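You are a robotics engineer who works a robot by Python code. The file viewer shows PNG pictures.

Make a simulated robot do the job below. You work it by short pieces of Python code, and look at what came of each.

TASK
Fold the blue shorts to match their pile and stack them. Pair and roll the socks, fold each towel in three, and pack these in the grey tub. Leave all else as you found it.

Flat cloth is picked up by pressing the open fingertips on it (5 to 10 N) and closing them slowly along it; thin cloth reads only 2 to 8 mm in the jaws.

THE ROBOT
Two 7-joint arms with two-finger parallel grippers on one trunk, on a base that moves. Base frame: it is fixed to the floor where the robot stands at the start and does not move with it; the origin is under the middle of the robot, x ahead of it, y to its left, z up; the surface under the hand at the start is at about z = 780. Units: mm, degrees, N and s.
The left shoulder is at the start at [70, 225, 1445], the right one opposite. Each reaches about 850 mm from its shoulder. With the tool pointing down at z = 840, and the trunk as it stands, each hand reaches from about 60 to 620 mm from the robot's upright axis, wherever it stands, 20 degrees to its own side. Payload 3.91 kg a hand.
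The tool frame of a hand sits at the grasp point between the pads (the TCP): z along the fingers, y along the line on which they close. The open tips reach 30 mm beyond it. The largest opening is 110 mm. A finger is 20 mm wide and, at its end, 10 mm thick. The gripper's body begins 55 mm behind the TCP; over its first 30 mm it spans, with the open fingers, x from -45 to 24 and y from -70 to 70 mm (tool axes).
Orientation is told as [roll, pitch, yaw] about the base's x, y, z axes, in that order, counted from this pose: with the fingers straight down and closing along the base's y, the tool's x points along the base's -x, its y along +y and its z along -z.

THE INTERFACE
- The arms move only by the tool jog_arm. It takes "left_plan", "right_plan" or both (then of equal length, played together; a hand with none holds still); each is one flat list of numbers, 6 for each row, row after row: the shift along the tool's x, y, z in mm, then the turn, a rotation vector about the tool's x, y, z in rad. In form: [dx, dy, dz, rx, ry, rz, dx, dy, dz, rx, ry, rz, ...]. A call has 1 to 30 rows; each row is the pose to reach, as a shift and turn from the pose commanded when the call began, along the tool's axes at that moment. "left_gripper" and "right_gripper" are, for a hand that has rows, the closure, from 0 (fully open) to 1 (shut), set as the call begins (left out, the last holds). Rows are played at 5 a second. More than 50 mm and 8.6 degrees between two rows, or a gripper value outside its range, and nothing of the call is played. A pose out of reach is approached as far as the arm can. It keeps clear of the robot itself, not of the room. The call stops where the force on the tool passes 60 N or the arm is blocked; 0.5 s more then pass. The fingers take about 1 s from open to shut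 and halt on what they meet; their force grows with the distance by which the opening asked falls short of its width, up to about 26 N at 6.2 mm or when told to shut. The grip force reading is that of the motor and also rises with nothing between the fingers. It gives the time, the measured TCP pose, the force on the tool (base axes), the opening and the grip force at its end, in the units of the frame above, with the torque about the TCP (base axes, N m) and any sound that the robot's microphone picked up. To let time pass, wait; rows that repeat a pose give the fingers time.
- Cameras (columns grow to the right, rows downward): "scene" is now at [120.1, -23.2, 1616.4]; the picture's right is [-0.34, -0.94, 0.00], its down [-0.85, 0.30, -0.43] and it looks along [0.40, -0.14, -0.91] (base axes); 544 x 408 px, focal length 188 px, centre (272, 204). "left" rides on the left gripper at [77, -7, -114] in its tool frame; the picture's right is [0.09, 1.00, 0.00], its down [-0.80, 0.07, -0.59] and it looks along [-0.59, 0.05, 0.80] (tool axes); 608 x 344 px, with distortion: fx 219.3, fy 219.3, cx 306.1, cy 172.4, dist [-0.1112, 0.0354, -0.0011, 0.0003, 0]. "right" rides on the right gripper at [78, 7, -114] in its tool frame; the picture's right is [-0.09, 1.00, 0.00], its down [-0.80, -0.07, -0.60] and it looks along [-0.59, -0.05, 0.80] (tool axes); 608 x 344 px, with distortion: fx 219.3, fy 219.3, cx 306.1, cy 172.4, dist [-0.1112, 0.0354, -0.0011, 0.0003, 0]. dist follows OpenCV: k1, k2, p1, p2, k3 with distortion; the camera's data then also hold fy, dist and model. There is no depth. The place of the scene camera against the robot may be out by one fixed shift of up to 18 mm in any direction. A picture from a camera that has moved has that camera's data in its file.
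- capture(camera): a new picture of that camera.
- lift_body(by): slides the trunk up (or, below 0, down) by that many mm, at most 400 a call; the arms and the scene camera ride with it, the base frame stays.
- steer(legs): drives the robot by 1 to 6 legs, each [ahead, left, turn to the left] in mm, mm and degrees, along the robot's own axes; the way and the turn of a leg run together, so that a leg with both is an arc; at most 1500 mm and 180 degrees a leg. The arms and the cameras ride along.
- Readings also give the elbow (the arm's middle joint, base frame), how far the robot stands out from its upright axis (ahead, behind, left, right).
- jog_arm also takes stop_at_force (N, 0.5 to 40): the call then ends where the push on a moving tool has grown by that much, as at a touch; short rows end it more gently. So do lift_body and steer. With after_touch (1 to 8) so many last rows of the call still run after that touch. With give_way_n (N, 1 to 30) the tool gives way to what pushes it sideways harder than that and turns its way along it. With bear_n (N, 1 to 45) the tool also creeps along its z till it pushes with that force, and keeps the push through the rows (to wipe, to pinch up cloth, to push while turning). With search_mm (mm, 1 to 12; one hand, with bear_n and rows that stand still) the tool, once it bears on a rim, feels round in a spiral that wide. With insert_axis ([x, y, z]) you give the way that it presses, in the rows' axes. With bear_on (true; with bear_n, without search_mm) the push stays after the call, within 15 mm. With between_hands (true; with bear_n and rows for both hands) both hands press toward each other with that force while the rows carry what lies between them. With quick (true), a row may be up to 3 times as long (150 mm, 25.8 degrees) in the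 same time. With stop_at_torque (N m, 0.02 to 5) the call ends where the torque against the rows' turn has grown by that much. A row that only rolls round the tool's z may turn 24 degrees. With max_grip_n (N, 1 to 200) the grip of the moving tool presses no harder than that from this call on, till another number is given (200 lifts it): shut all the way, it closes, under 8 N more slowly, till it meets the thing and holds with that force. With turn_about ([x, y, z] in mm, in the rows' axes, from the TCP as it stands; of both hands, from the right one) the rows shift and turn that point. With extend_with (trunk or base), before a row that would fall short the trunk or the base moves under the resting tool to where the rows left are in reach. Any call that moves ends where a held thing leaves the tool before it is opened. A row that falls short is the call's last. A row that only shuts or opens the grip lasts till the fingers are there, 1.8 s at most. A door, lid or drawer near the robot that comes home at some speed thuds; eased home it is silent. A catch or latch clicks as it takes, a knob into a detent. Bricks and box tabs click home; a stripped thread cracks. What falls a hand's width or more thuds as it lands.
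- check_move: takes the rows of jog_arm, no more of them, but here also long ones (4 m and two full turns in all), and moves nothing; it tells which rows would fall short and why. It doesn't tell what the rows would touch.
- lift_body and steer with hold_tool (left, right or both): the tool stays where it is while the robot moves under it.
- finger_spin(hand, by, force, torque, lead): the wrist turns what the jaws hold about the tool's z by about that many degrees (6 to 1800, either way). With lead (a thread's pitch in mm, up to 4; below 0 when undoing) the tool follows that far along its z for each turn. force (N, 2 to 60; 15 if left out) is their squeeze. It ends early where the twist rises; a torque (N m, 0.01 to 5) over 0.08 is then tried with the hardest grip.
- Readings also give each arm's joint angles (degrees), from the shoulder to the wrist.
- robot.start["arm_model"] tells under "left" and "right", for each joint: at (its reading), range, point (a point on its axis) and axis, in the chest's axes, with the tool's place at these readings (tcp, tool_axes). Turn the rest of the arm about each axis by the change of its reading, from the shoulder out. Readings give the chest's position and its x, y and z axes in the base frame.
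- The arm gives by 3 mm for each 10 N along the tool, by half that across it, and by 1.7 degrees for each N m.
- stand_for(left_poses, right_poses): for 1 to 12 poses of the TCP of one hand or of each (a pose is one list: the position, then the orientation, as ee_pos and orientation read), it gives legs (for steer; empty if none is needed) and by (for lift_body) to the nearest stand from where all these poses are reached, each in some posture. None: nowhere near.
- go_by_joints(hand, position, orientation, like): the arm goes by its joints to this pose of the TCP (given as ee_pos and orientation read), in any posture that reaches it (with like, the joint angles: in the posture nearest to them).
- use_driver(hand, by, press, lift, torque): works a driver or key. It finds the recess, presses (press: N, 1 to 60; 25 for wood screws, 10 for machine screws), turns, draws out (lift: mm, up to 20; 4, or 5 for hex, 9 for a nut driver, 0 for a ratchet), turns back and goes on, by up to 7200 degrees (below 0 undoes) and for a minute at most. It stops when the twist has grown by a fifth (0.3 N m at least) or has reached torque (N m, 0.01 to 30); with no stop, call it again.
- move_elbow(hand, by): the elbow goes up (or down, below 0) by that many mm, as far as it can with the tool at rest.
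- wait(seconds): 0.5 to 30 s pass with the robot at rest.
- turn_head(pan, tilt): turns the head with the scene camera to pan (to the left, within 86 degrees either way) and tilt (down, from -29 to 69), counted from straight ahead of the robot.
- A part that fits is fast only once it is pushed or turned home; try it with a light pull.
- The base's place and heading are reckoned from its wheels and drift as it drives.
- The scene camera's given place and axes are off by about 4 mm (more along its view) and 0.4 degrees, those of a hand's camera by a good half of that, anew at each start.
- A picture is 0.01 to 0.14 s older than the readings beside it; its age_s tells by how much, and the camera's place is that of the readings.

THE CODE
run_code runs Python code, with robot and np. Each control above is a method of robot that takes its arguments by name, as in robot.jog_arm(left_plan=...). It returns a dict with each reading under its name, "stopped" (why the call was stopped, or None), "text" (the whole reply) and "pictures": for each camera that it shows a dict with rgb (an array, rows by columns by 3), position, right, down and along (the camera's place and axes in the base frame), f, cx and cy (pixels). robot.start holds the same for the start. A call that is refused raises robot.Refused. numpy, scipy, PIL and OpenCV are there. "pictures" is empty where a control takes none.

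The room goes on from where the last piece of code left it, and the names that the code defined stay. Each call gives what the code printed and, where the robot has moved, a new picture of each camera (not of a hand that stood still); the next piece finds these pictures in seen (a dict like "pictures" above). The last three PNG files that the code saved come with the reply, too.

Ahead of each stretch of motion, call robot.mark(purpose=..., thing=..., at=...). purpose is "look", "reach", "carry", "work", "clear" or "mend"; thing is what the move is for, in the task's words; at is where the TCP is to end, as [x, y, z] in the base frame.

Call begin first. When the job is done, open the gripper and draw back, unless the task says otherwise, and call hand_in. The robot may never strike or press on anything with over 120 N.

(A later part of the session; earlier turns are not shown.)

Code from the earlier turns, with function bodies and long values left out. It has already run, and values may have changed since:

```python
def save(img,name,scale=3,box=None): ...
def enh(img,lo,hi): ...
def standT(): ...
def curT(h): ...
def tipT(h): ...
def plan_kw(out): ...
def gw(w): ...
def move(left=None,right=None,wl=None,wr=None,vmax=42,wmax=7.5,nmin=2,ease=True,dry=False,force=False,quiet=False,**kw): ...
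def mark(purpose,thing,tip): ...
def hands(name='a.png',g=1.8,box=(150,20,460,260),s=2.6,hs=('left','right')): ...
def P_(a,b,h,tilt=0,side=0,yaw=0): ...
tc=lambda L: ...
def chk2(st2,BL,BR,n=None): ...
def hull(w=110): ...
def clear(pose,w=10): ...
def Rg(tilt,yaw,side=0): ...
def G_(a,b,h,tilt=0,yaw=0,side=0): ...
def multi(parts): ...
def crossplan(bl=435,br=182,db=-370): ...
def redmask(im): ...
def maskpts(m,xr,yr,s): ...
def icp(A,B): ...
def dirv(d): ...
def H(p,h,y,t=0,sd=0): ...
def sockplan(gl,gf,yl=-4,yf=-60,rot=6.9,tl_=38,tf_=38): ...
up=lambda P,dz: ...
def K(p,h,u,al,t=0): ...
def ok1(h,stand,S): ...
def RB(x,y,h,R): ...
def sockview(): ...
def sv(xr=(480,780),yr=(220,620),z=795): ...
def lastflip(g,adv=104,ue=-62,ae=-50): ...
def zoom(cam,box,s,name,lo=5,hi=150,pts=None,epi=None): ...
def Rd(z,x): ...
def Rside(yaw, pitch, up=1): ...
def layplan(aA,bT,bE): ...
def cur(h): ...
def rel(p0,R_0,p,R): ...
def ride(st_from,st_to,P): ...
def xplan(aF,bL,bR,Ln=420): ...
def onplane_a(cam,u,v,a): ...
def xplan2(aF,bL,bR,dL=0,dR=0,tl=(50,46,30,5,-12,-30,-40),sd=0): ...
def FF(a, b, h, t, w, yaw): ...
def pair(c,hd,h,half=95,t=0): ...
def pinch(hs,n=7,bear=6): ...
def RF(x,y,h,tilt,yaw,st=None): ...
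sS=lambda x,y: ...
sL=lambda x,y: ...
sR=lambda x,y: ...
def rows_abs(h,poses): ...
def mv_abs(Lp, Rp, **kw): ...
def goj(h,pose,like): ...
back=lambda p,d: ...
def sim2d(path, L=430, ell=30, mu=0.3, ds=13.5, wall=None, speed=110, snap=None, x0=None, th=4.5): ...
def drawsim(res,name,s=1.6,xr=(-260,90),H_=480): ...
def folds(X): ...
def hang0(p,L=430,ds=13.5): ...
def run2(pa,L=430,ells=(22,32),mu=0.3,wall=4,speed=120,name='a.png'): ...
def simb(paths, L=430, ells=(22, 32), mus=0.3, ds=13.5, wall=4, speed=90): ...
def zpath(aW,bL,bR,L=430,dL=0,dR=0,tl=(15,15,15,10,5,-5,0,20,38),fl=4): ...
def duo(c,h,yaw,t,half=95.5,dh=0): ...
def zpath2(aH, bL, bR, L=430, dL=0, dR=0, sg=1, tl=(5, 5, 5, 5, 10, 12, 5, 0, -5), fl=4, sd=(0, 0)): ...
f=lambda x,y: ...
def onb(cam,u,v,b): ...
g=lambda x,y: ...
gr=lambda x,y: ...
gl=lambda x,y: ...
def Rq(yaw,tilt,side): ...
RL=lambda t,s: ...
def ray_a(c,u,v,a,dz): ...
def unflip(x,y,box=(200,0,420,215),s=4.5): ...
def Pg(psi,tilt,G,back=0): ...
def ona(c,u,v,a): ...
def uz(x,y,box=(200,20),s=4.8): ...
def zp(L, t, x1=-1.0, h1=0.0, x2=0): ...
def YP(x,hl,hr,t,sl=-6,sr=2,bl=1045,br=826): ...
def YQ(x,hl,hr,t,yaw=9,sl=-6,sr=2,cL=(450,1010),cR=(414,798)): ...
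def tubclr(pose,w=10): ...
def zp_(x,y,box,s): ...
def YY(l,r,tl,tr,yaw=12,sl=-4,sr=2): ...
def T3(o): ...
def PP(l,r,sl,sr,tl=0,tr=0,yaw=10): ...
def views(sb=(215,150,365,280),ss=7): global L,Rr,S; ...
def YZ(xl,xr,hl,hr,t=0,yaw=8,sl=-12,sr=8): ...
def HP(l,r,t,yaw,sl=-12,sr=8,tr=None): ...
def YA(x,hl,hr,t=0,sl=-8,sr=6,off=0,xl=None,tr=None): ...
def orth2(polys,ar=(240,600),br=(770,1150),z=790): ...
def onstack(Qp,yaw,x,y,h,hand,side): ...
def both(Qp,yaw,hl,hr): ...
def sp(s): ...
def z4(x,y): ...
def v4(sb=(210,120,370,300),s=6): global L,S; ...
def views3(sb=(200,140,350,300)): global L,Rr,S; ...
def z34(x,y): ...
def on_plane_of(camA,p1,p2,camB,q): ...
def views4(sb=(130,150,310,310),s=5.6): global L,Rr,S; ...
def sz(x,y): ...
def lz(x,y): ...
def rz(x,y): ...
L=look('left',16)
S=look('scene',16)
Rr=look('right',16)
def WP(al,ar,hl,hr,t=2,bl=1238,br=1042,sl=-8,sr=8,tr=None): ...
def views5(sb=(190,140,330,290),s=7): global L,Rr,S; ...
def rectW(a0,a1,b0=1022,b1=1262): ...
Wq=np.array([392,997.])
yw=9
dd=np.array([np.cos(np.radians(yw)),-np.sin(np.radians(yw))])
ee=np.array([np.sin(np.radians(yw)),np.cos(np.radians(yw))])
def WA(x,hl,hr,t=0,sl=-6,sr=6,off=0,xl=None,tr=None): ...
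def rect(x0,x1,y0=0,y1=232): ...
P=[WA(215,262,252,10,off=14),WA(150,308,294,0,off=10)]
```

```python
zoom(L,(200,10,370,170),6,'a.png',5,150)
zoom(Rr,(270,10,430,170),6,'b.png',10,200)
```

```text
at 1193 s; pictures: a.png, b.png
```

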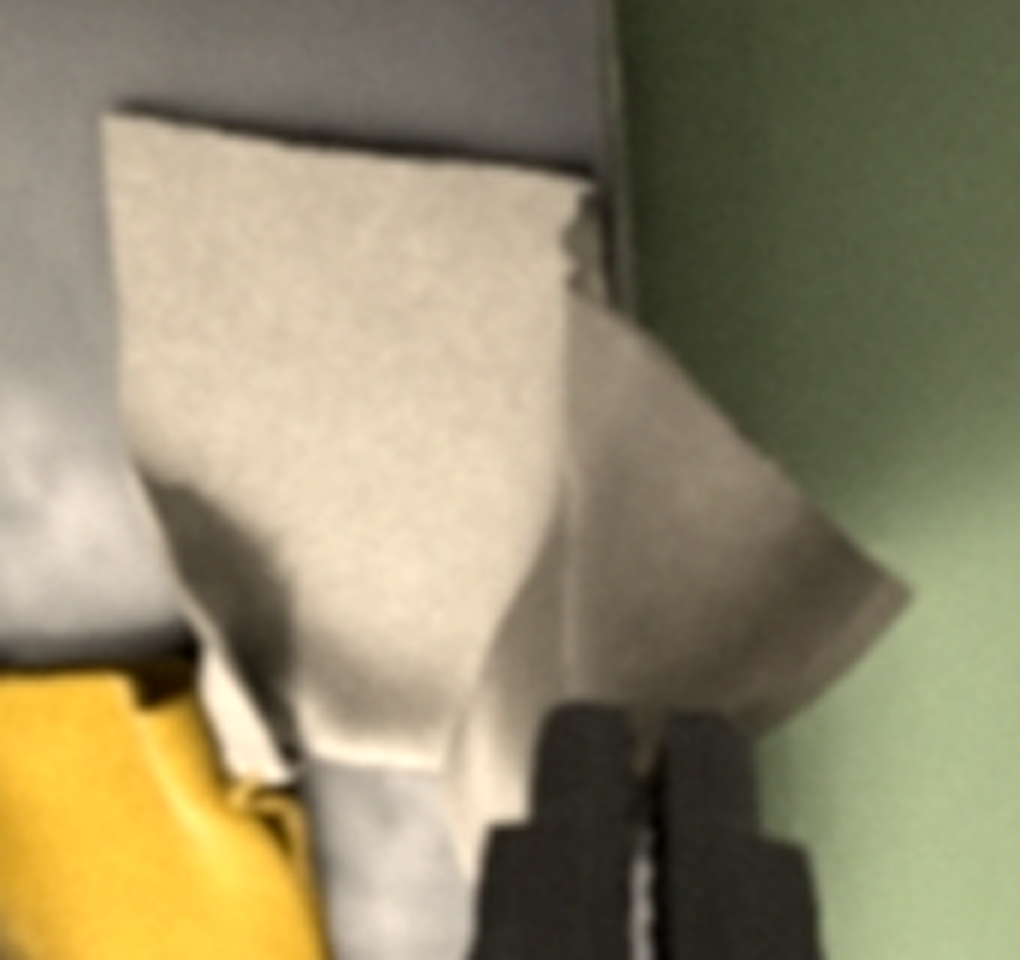

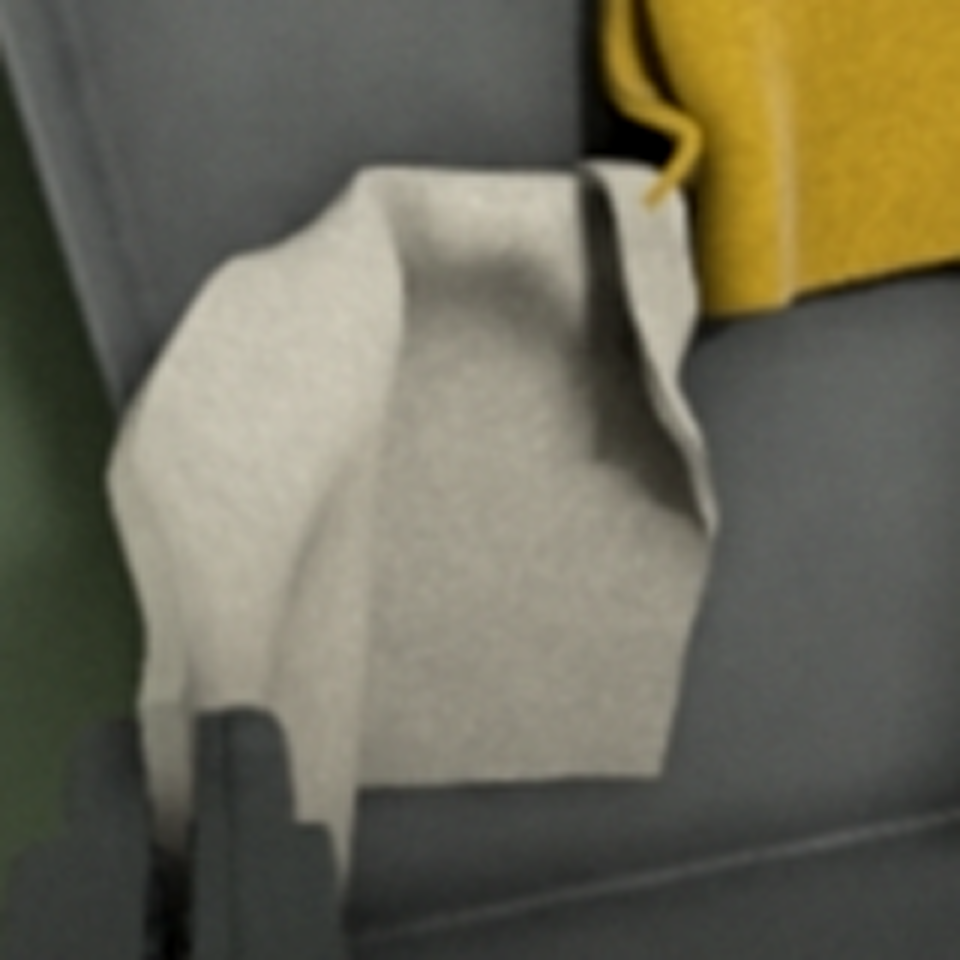

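```python
def Lp(x,y): return (L,200+x/6-0.5,10+y/6-0.5)
def Rp(x,y): return (Rr,270+x/6-0.5,10+y/6-0.5)
print('heelR',T3([Lp(445,765),Rp(365,175)]))
print('edge near link',T3([Lp(305,755),Rp(585,175)]))
print('lip tip',T3([Lp(295,778),Rp(595,165)]))
print('W4',T3([Lp(103,117),Rp(660,775)]))
print('heelR w scene',T3([Lp(445,765),Rp(365,175),(S,170+642/5-.5,100+632/5-.5)]))
zoom(S,(235,160,320,255),11,'a.png',10,190)
```

```text
[486. 996.   2.] [array([2.7, 0.1]), array([ 3.7, -0.1])]
heelR None
[ 429. 1008.    8.] [array([ 0.8, -0. ]), array([ 1.1, -0. ])]
edge near link None
[ 427. 1004.   18.] [array([ 1.2, -0.1]), array([ 1.7, -0. ])]
lip tip None
[ 415. 1230.    2.] [array([1.2, 0. ]), array([0.9, 0.1])]
W4 None
[490. 996.  11.] [array([3.8, 2.1]), array([2.2, 1.5]), array([-0.7,  1.2])]
heelR w scene None
at 1193 s; pictures: a.png
```

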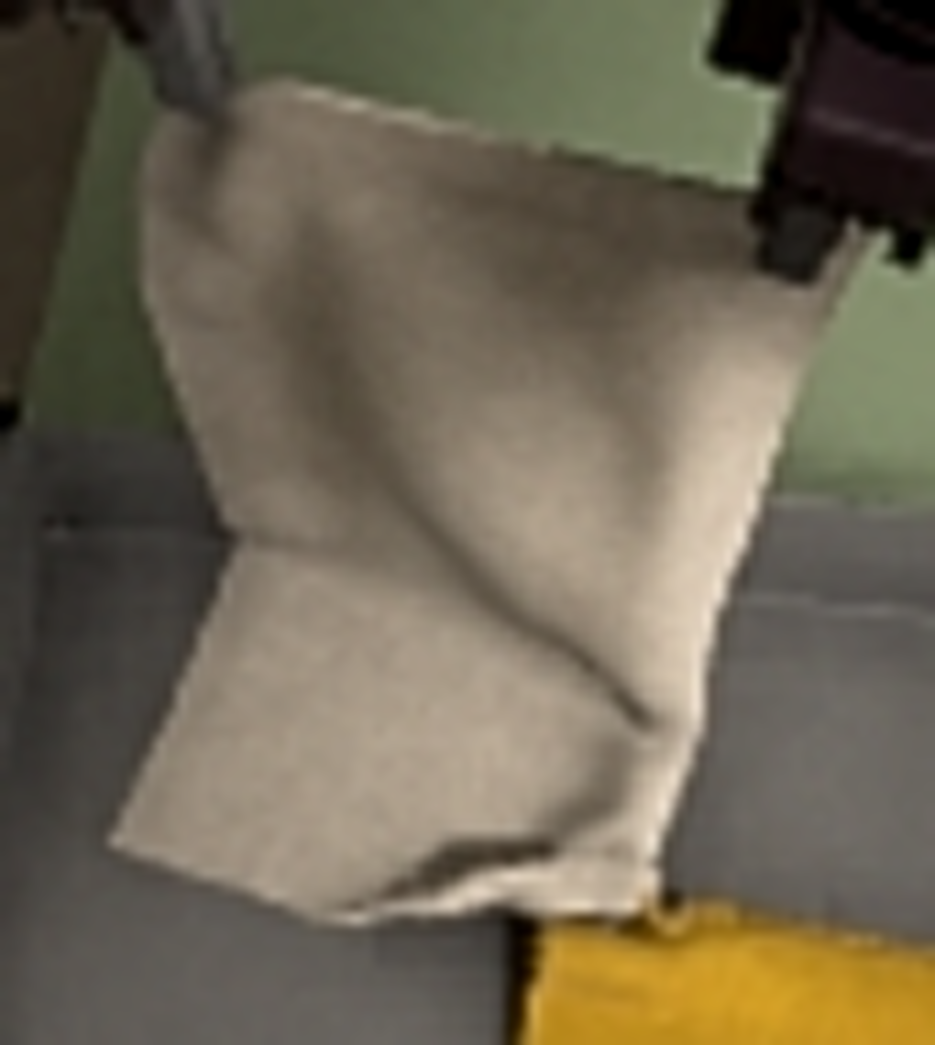

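```python
P=[WA(128,298,273,0,off=6),WA(50,234,212,0,off=4)]
mark('work','white towel',P[-1][0][0])
r=move(left=[p[0] for p in P],right=[p[1] for p in P],vmax=20)
views5(sb=(200,130,350,280),s=6)
save(np.hstack([enh(L['rgb'],5,170)[0:200,170:450],enh(Rr['rgb'],10,200)[0:200,170:450]]),'b.png',3.2)
orth2([rect(-15,128)],ar=(240,620),br=(900,1300))
```

```text
t 1194.9 stand [  37.7 1055.9    7.2 1433.7]
 left tip [ 474.  1197.4 1013.2] ori [  0.   -6.  -99.1] F [-1.  -3.7 -1. ] w 2.2 gf 26.2 q [  93   27 -118   98  -58    2   53]
 right tip [ 444.  1011.4  991.2] ori [ 0.2 -6.1 81. ] F [ 2.  -0.7  1.2] w 3.1 gf 25.7 q [  87   34 -117  109  -58  -11   89]
 left joints allow a turn about the tool's z of: [240.0, -130.0] | right joints allow a turn about the tool's z of: [90.0, -270.0] | stops so far: 2
at 1196 s; pictures: scene, right, left, a.png, b.png, c.png
```

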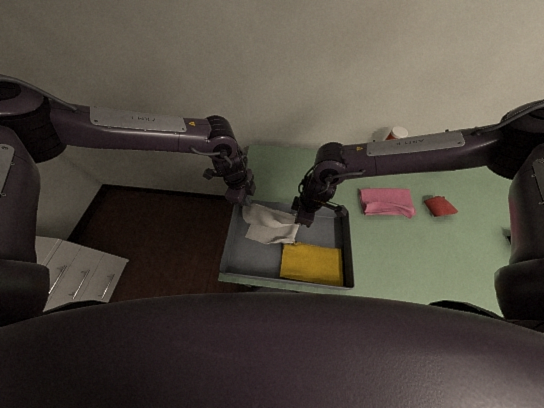

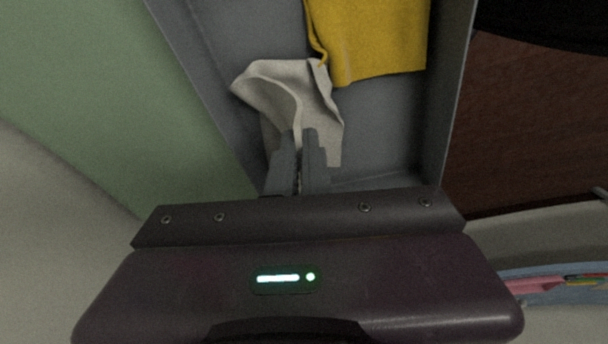

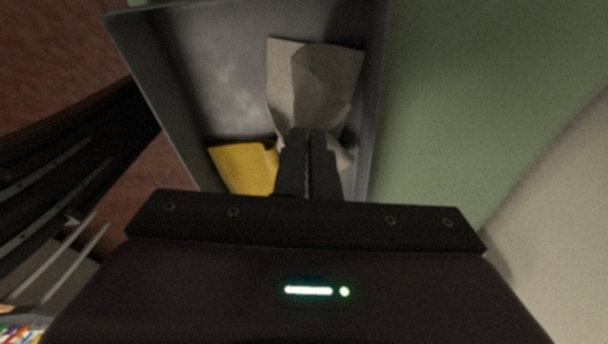

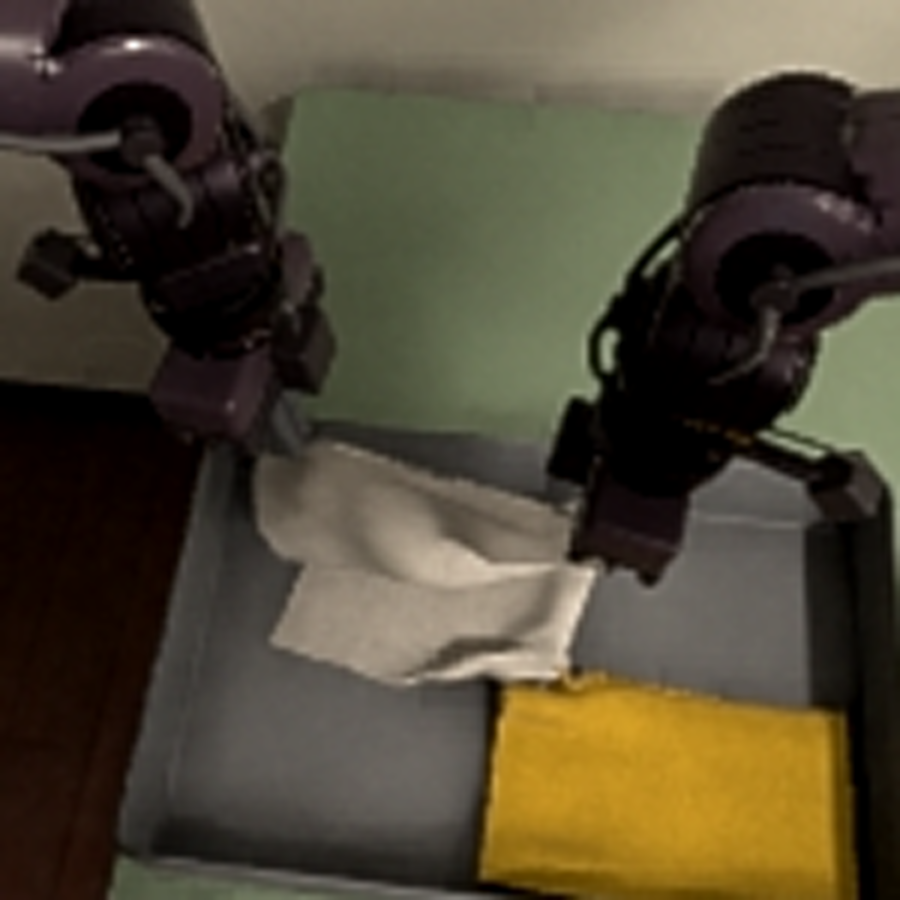

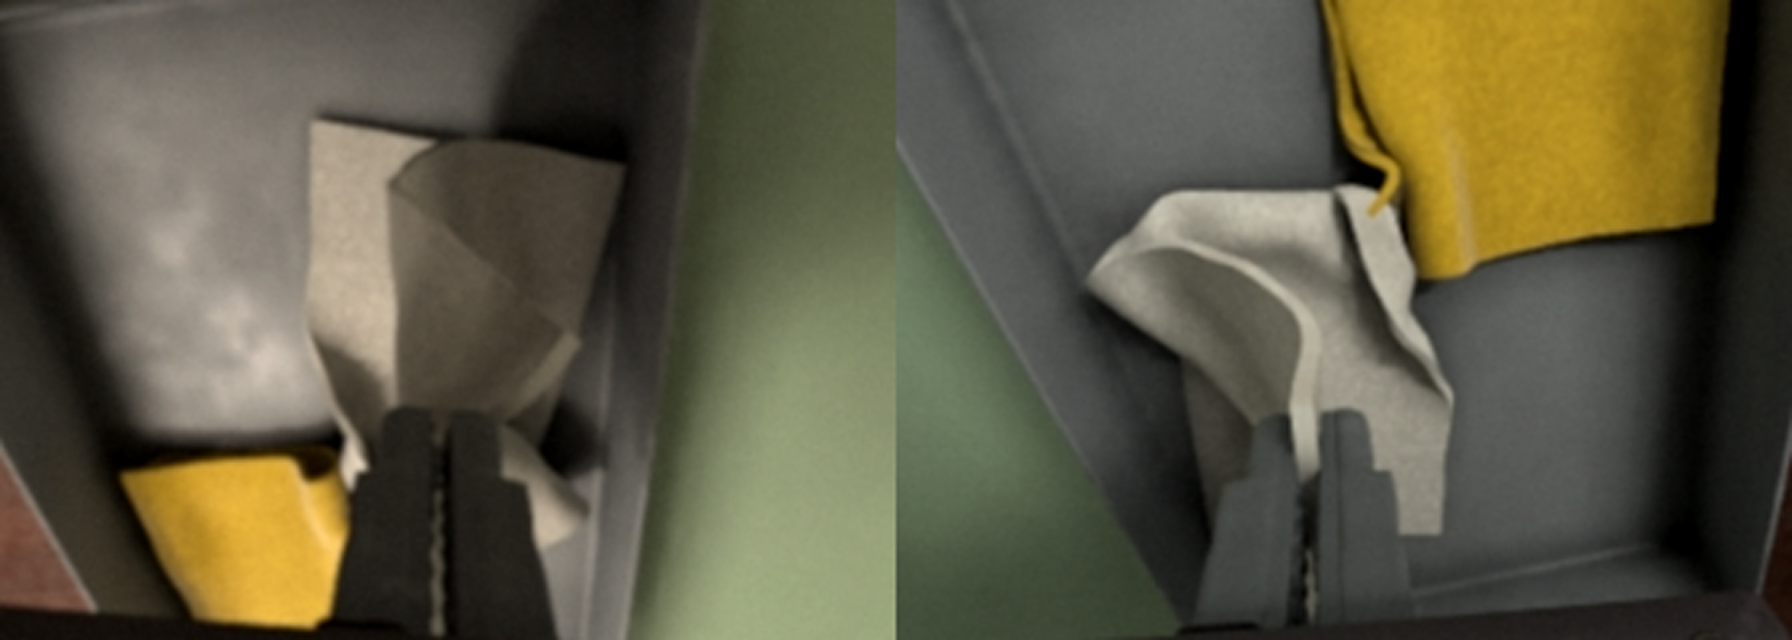

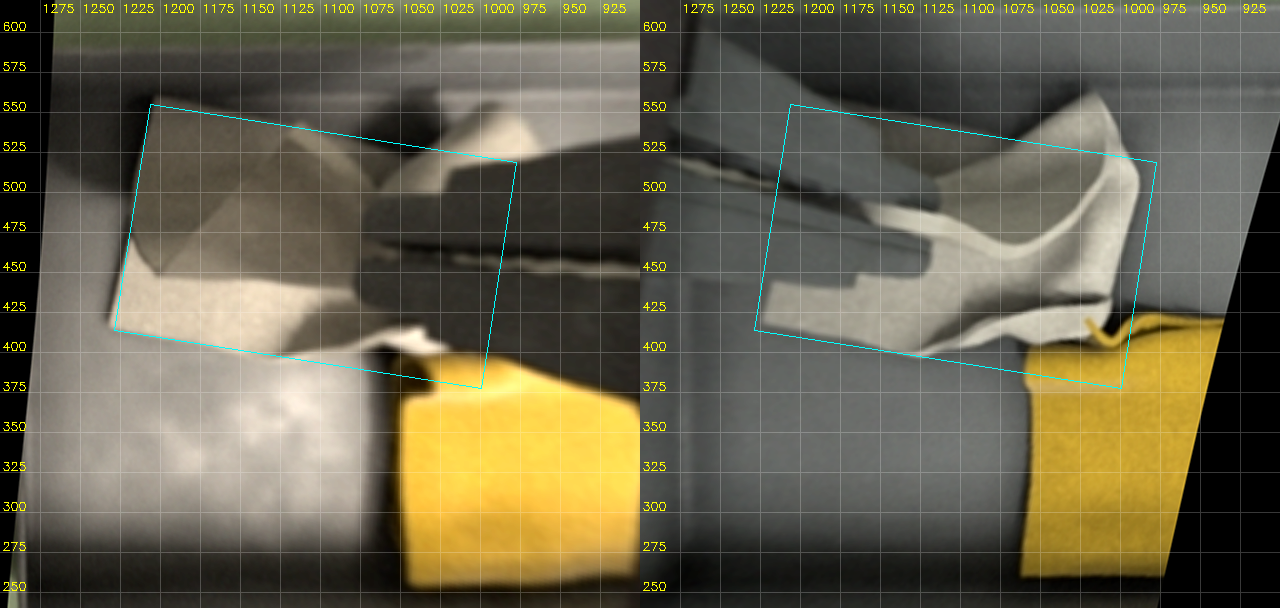

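```python
zoom(L,(245,20,385,190),6,'a.png',5,110)
zoom(Rr,(215,40,365,185),7,'b.png',10,170)
zoom(S,(235,190,320,255),12,'c.png',10,190)
```

```text
at 1196 s; pictures: a.png, b.png, c.png
```

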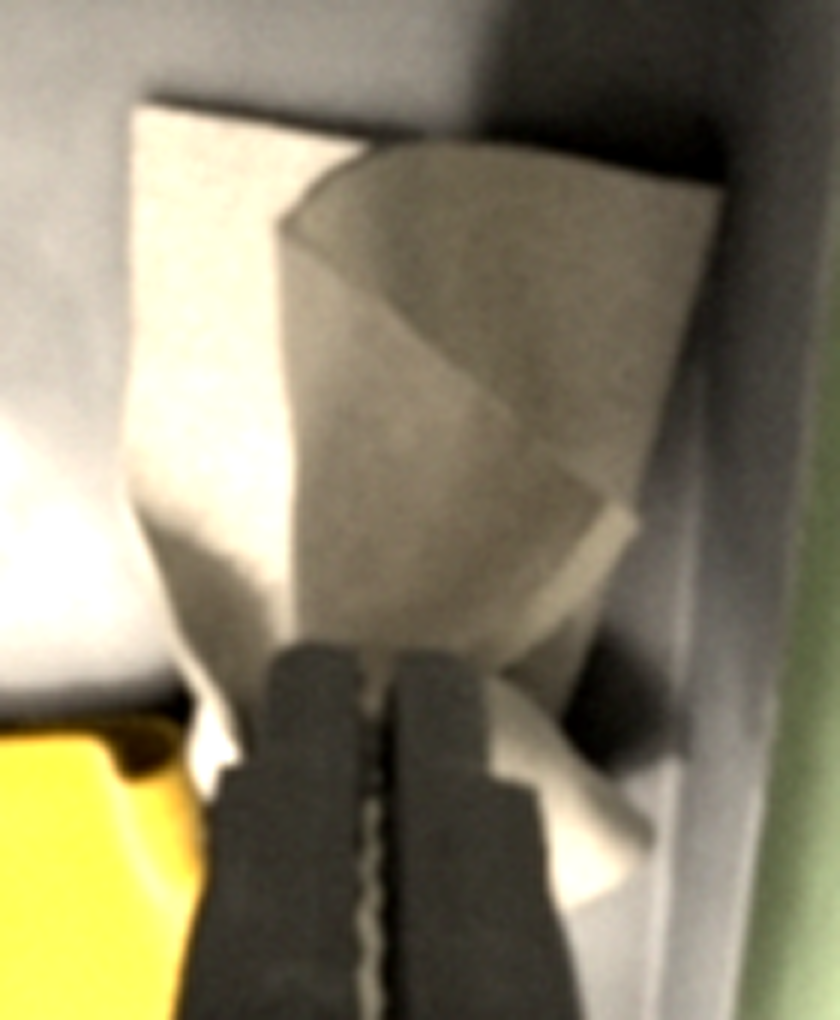

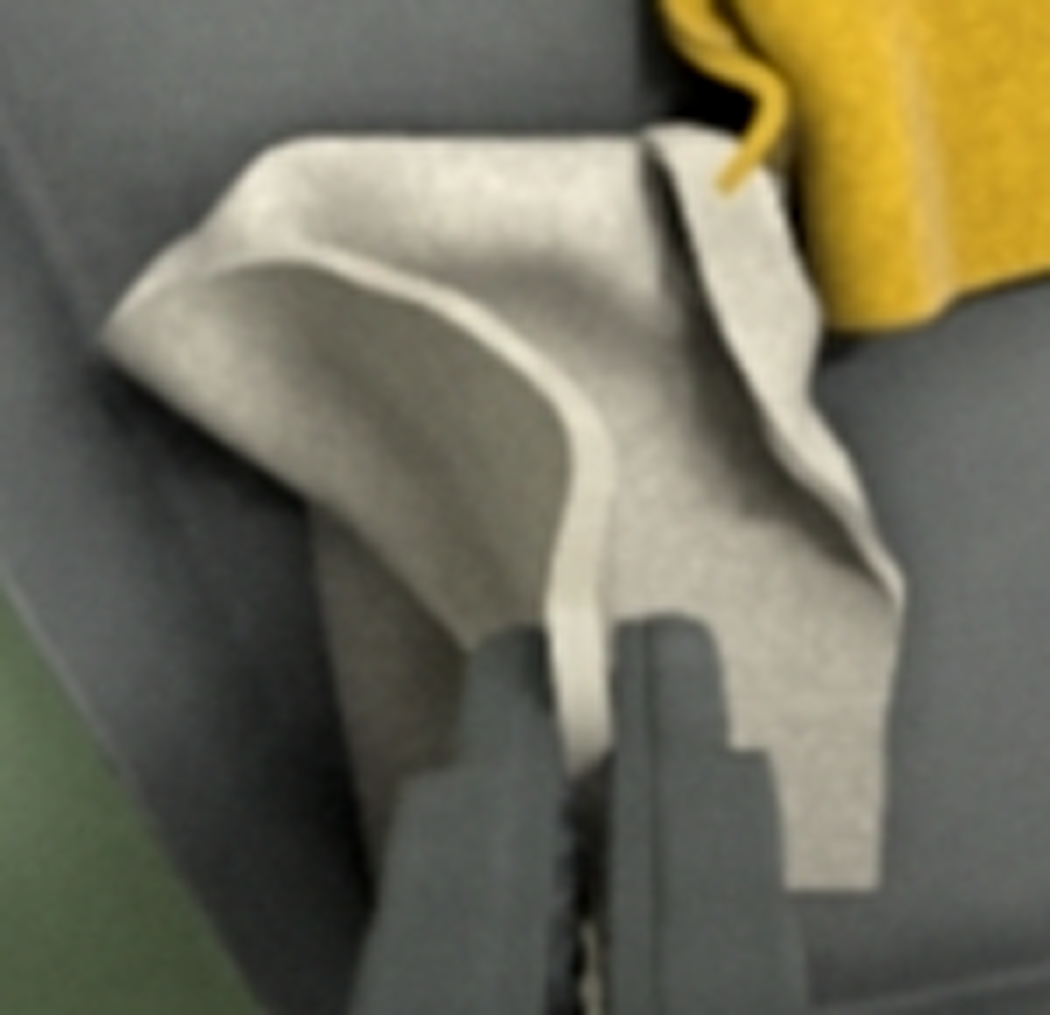

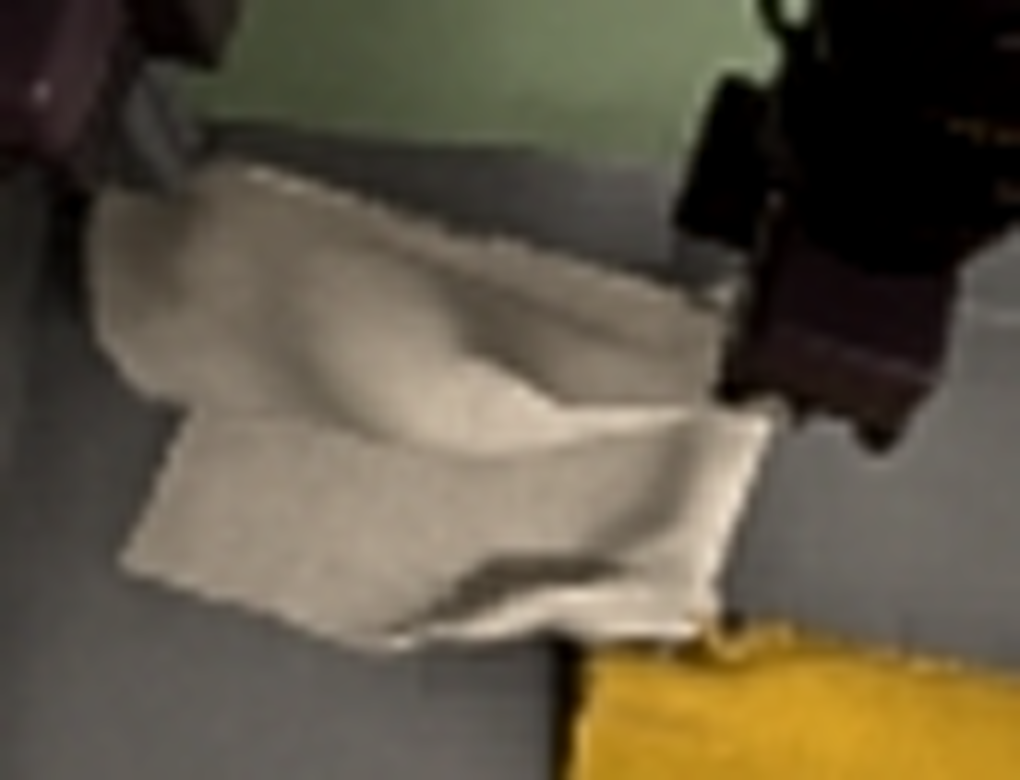

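```python
T3([(L,245+650/6-.5,20+845/6-.5),(Rr,215+102/7-.5,40+340/7-.5)])
P=[WA(-30,166,152,-4,off=3)]
mark('work','white towel',P[-1][0][0])
r=move(left=[p[0] for p in P],right=[p[1] for p in P],vmax=18)
views5(sb=(215,170,335,280),s=8)
save(np.hstack([enh(L['rgb'],5,130)[0:200,190:470],enh(Rr['rgb'],10,180)[0:200,140:420]]),'b.png',3.2)
orth2([rect(-15,128)],ar=(240,620),br=(900,1300))
```

```text
[ 551. 1010.   34.] [array([0.5, 0.2]), array([ 0.7, -0.2])]
t 1198.3 stand [  37.7 1055.9    7.2 1430.7]
 left tip [ 395.5 1208.   944.7] ori [ -4.   -5.9 -98.7] F [ 0.7 -3.4 -1.2] w 2.4 gf 25.7 q [  86   30 -123  103  -53   -5   54]
 right tip [ 366.3 1021.5  931. ] ori [ 3.8 -5.8 80.6] F [ 2.9  0.3 -1. ] w 3.1 gf 25.9 q [  78   30 -121  111  -52  -18   92]
 left joints allow a turn about the tool's z of: [240.0, -130.0] | right joints allow a turn about the tool's z of: [90.0, -270.0] | stops so far: 2
at 1198 s; pictures: scene, right, left, a.png, b.png, c.png
```

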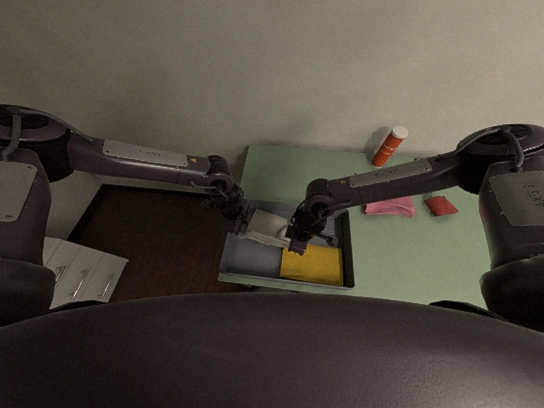

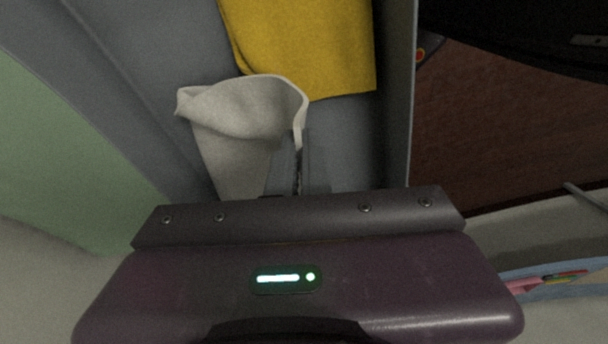

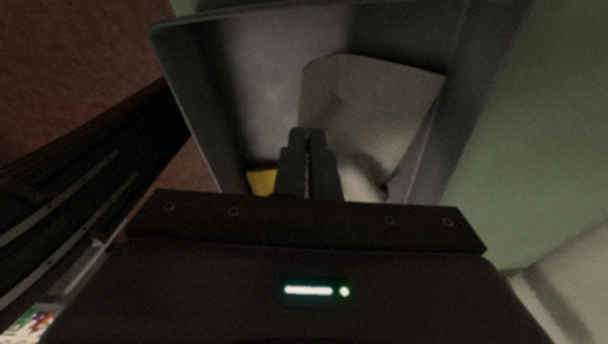

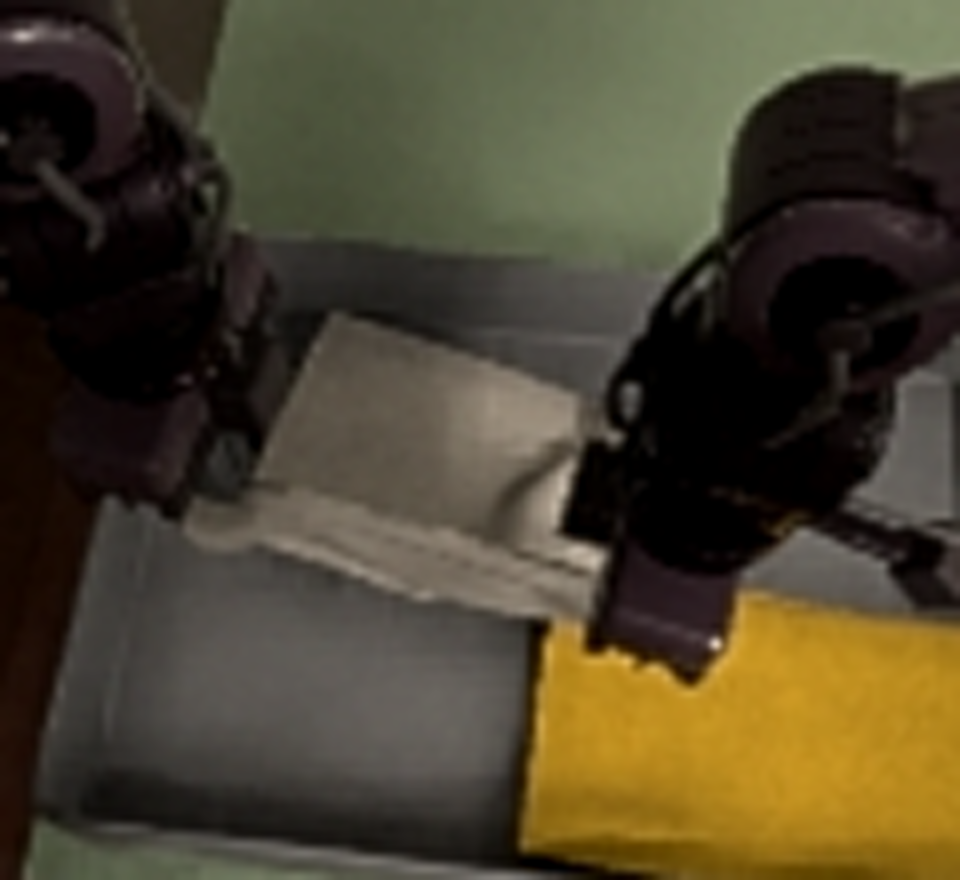

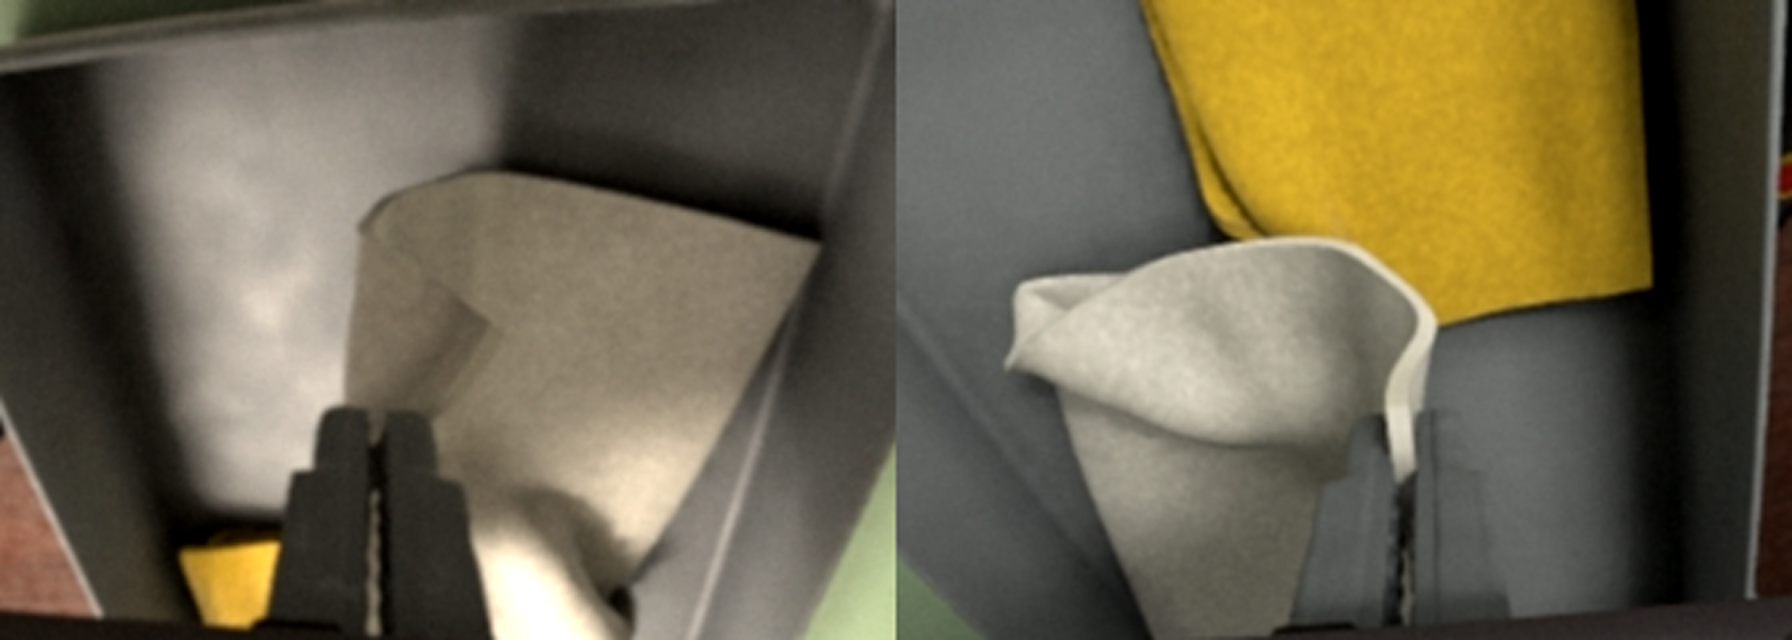

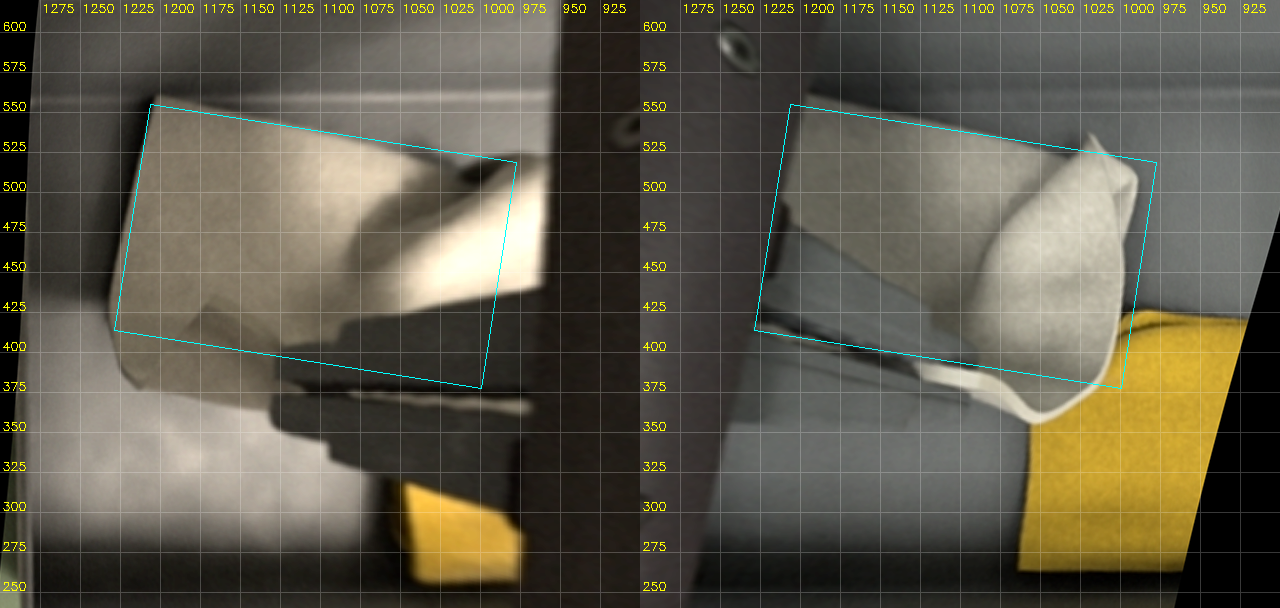

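```python
zoom(L,(290,110,420,215),8,'a.png',5,150)
zoom(Rr,(160,55,320,185),7,'b.png',10,170)
```

```text
at 1198 s; pictures: a.png, b.png
```

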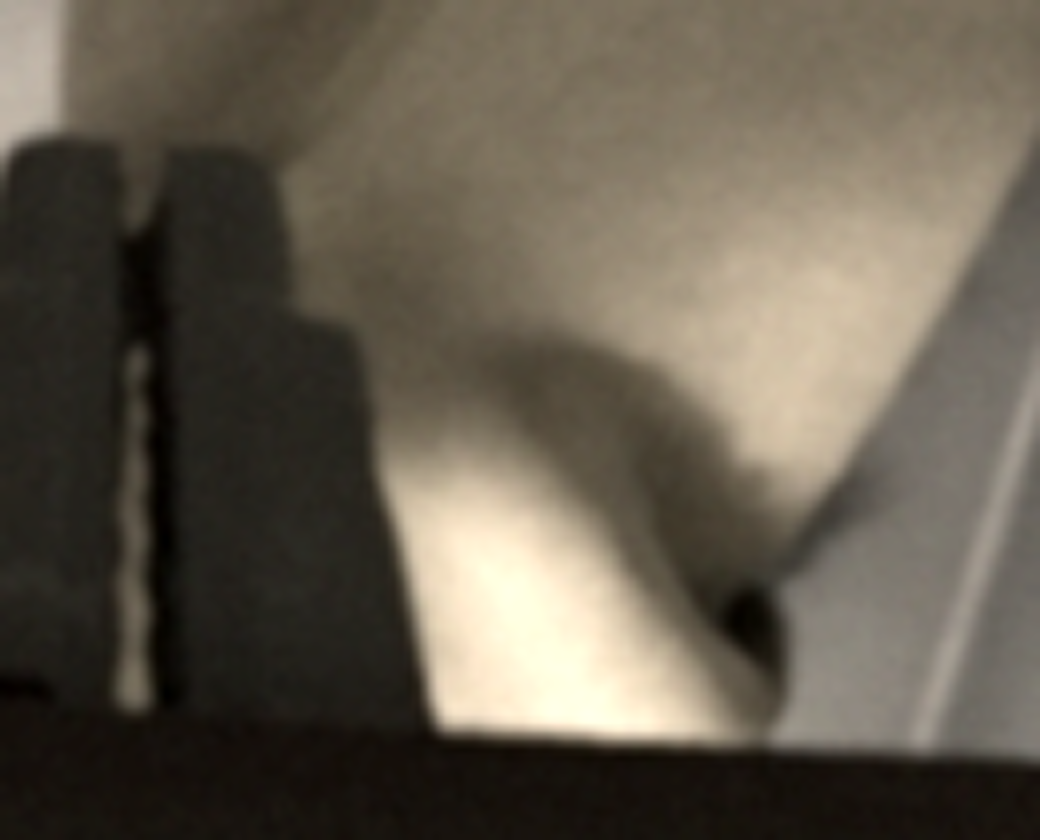

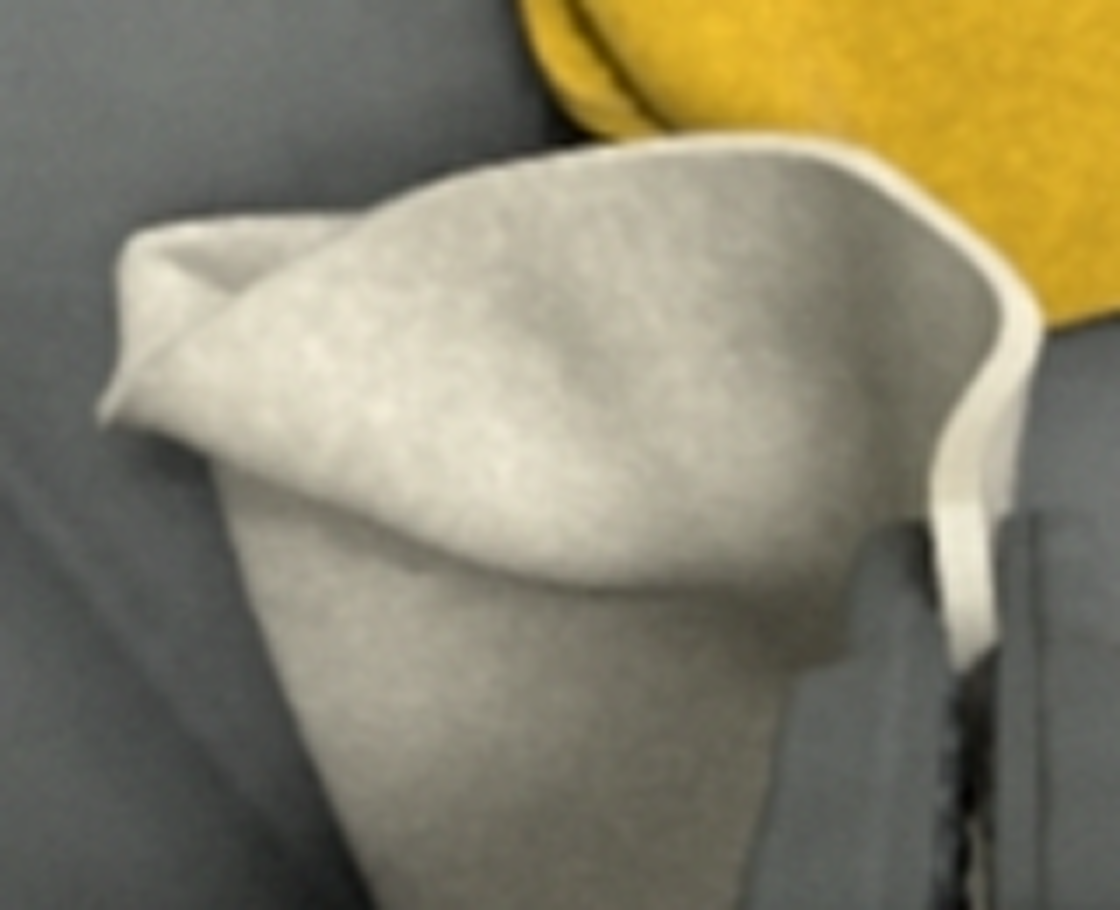

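```python
P=[WA(-32,140,132,-4,off=3),WA(10,130,127,-4,off=3,xl=14),WA(44,116,116,-2,off=3,xl=52)]
mark('work','white towel',P[-1][0][0])
r=move(left=[p[0] for p in P],right=[p[1] for p in P],vmax=16)
views5(sb=(215,170,335,280),s=8)
save(np.hstack([enh(L['rgb'],5,130)[0:200,170:450],enh(Rr['rgb'],10,180)[0:200,160:440]]),'b.png',3.2)
orth2([rect(-15,128)],ar=(240,620),br=(900,1300))
```

```text
t 1200.7 stand [  37.7 1055.9    7.2 1431.5]
 left tip [ 476.7 1195.1  895.3] ori [ -2.   -6.  -98.9] F [-0.6 -2.9 -2.3] w 2.4 gf 25.8 q [  80   18 -124   80  -49    2   46]
 right tip [ 438.2 1010.8  894.5] ori [ 2.6 -6.2 80.8] F [ 1.3  3.2 -2. ] w 3.1 gf 26.2 q [  77   28 -122   96  -46  -12   81]
 left joints allow a turn about the tool's z of: [230.0, -150.0] | right joints allow a turn about the tool's z of: [110.0, -260.0] | stops so far: 2
at 1201 s; pictures: scene, right, left, a.png, b.png, c.png
```

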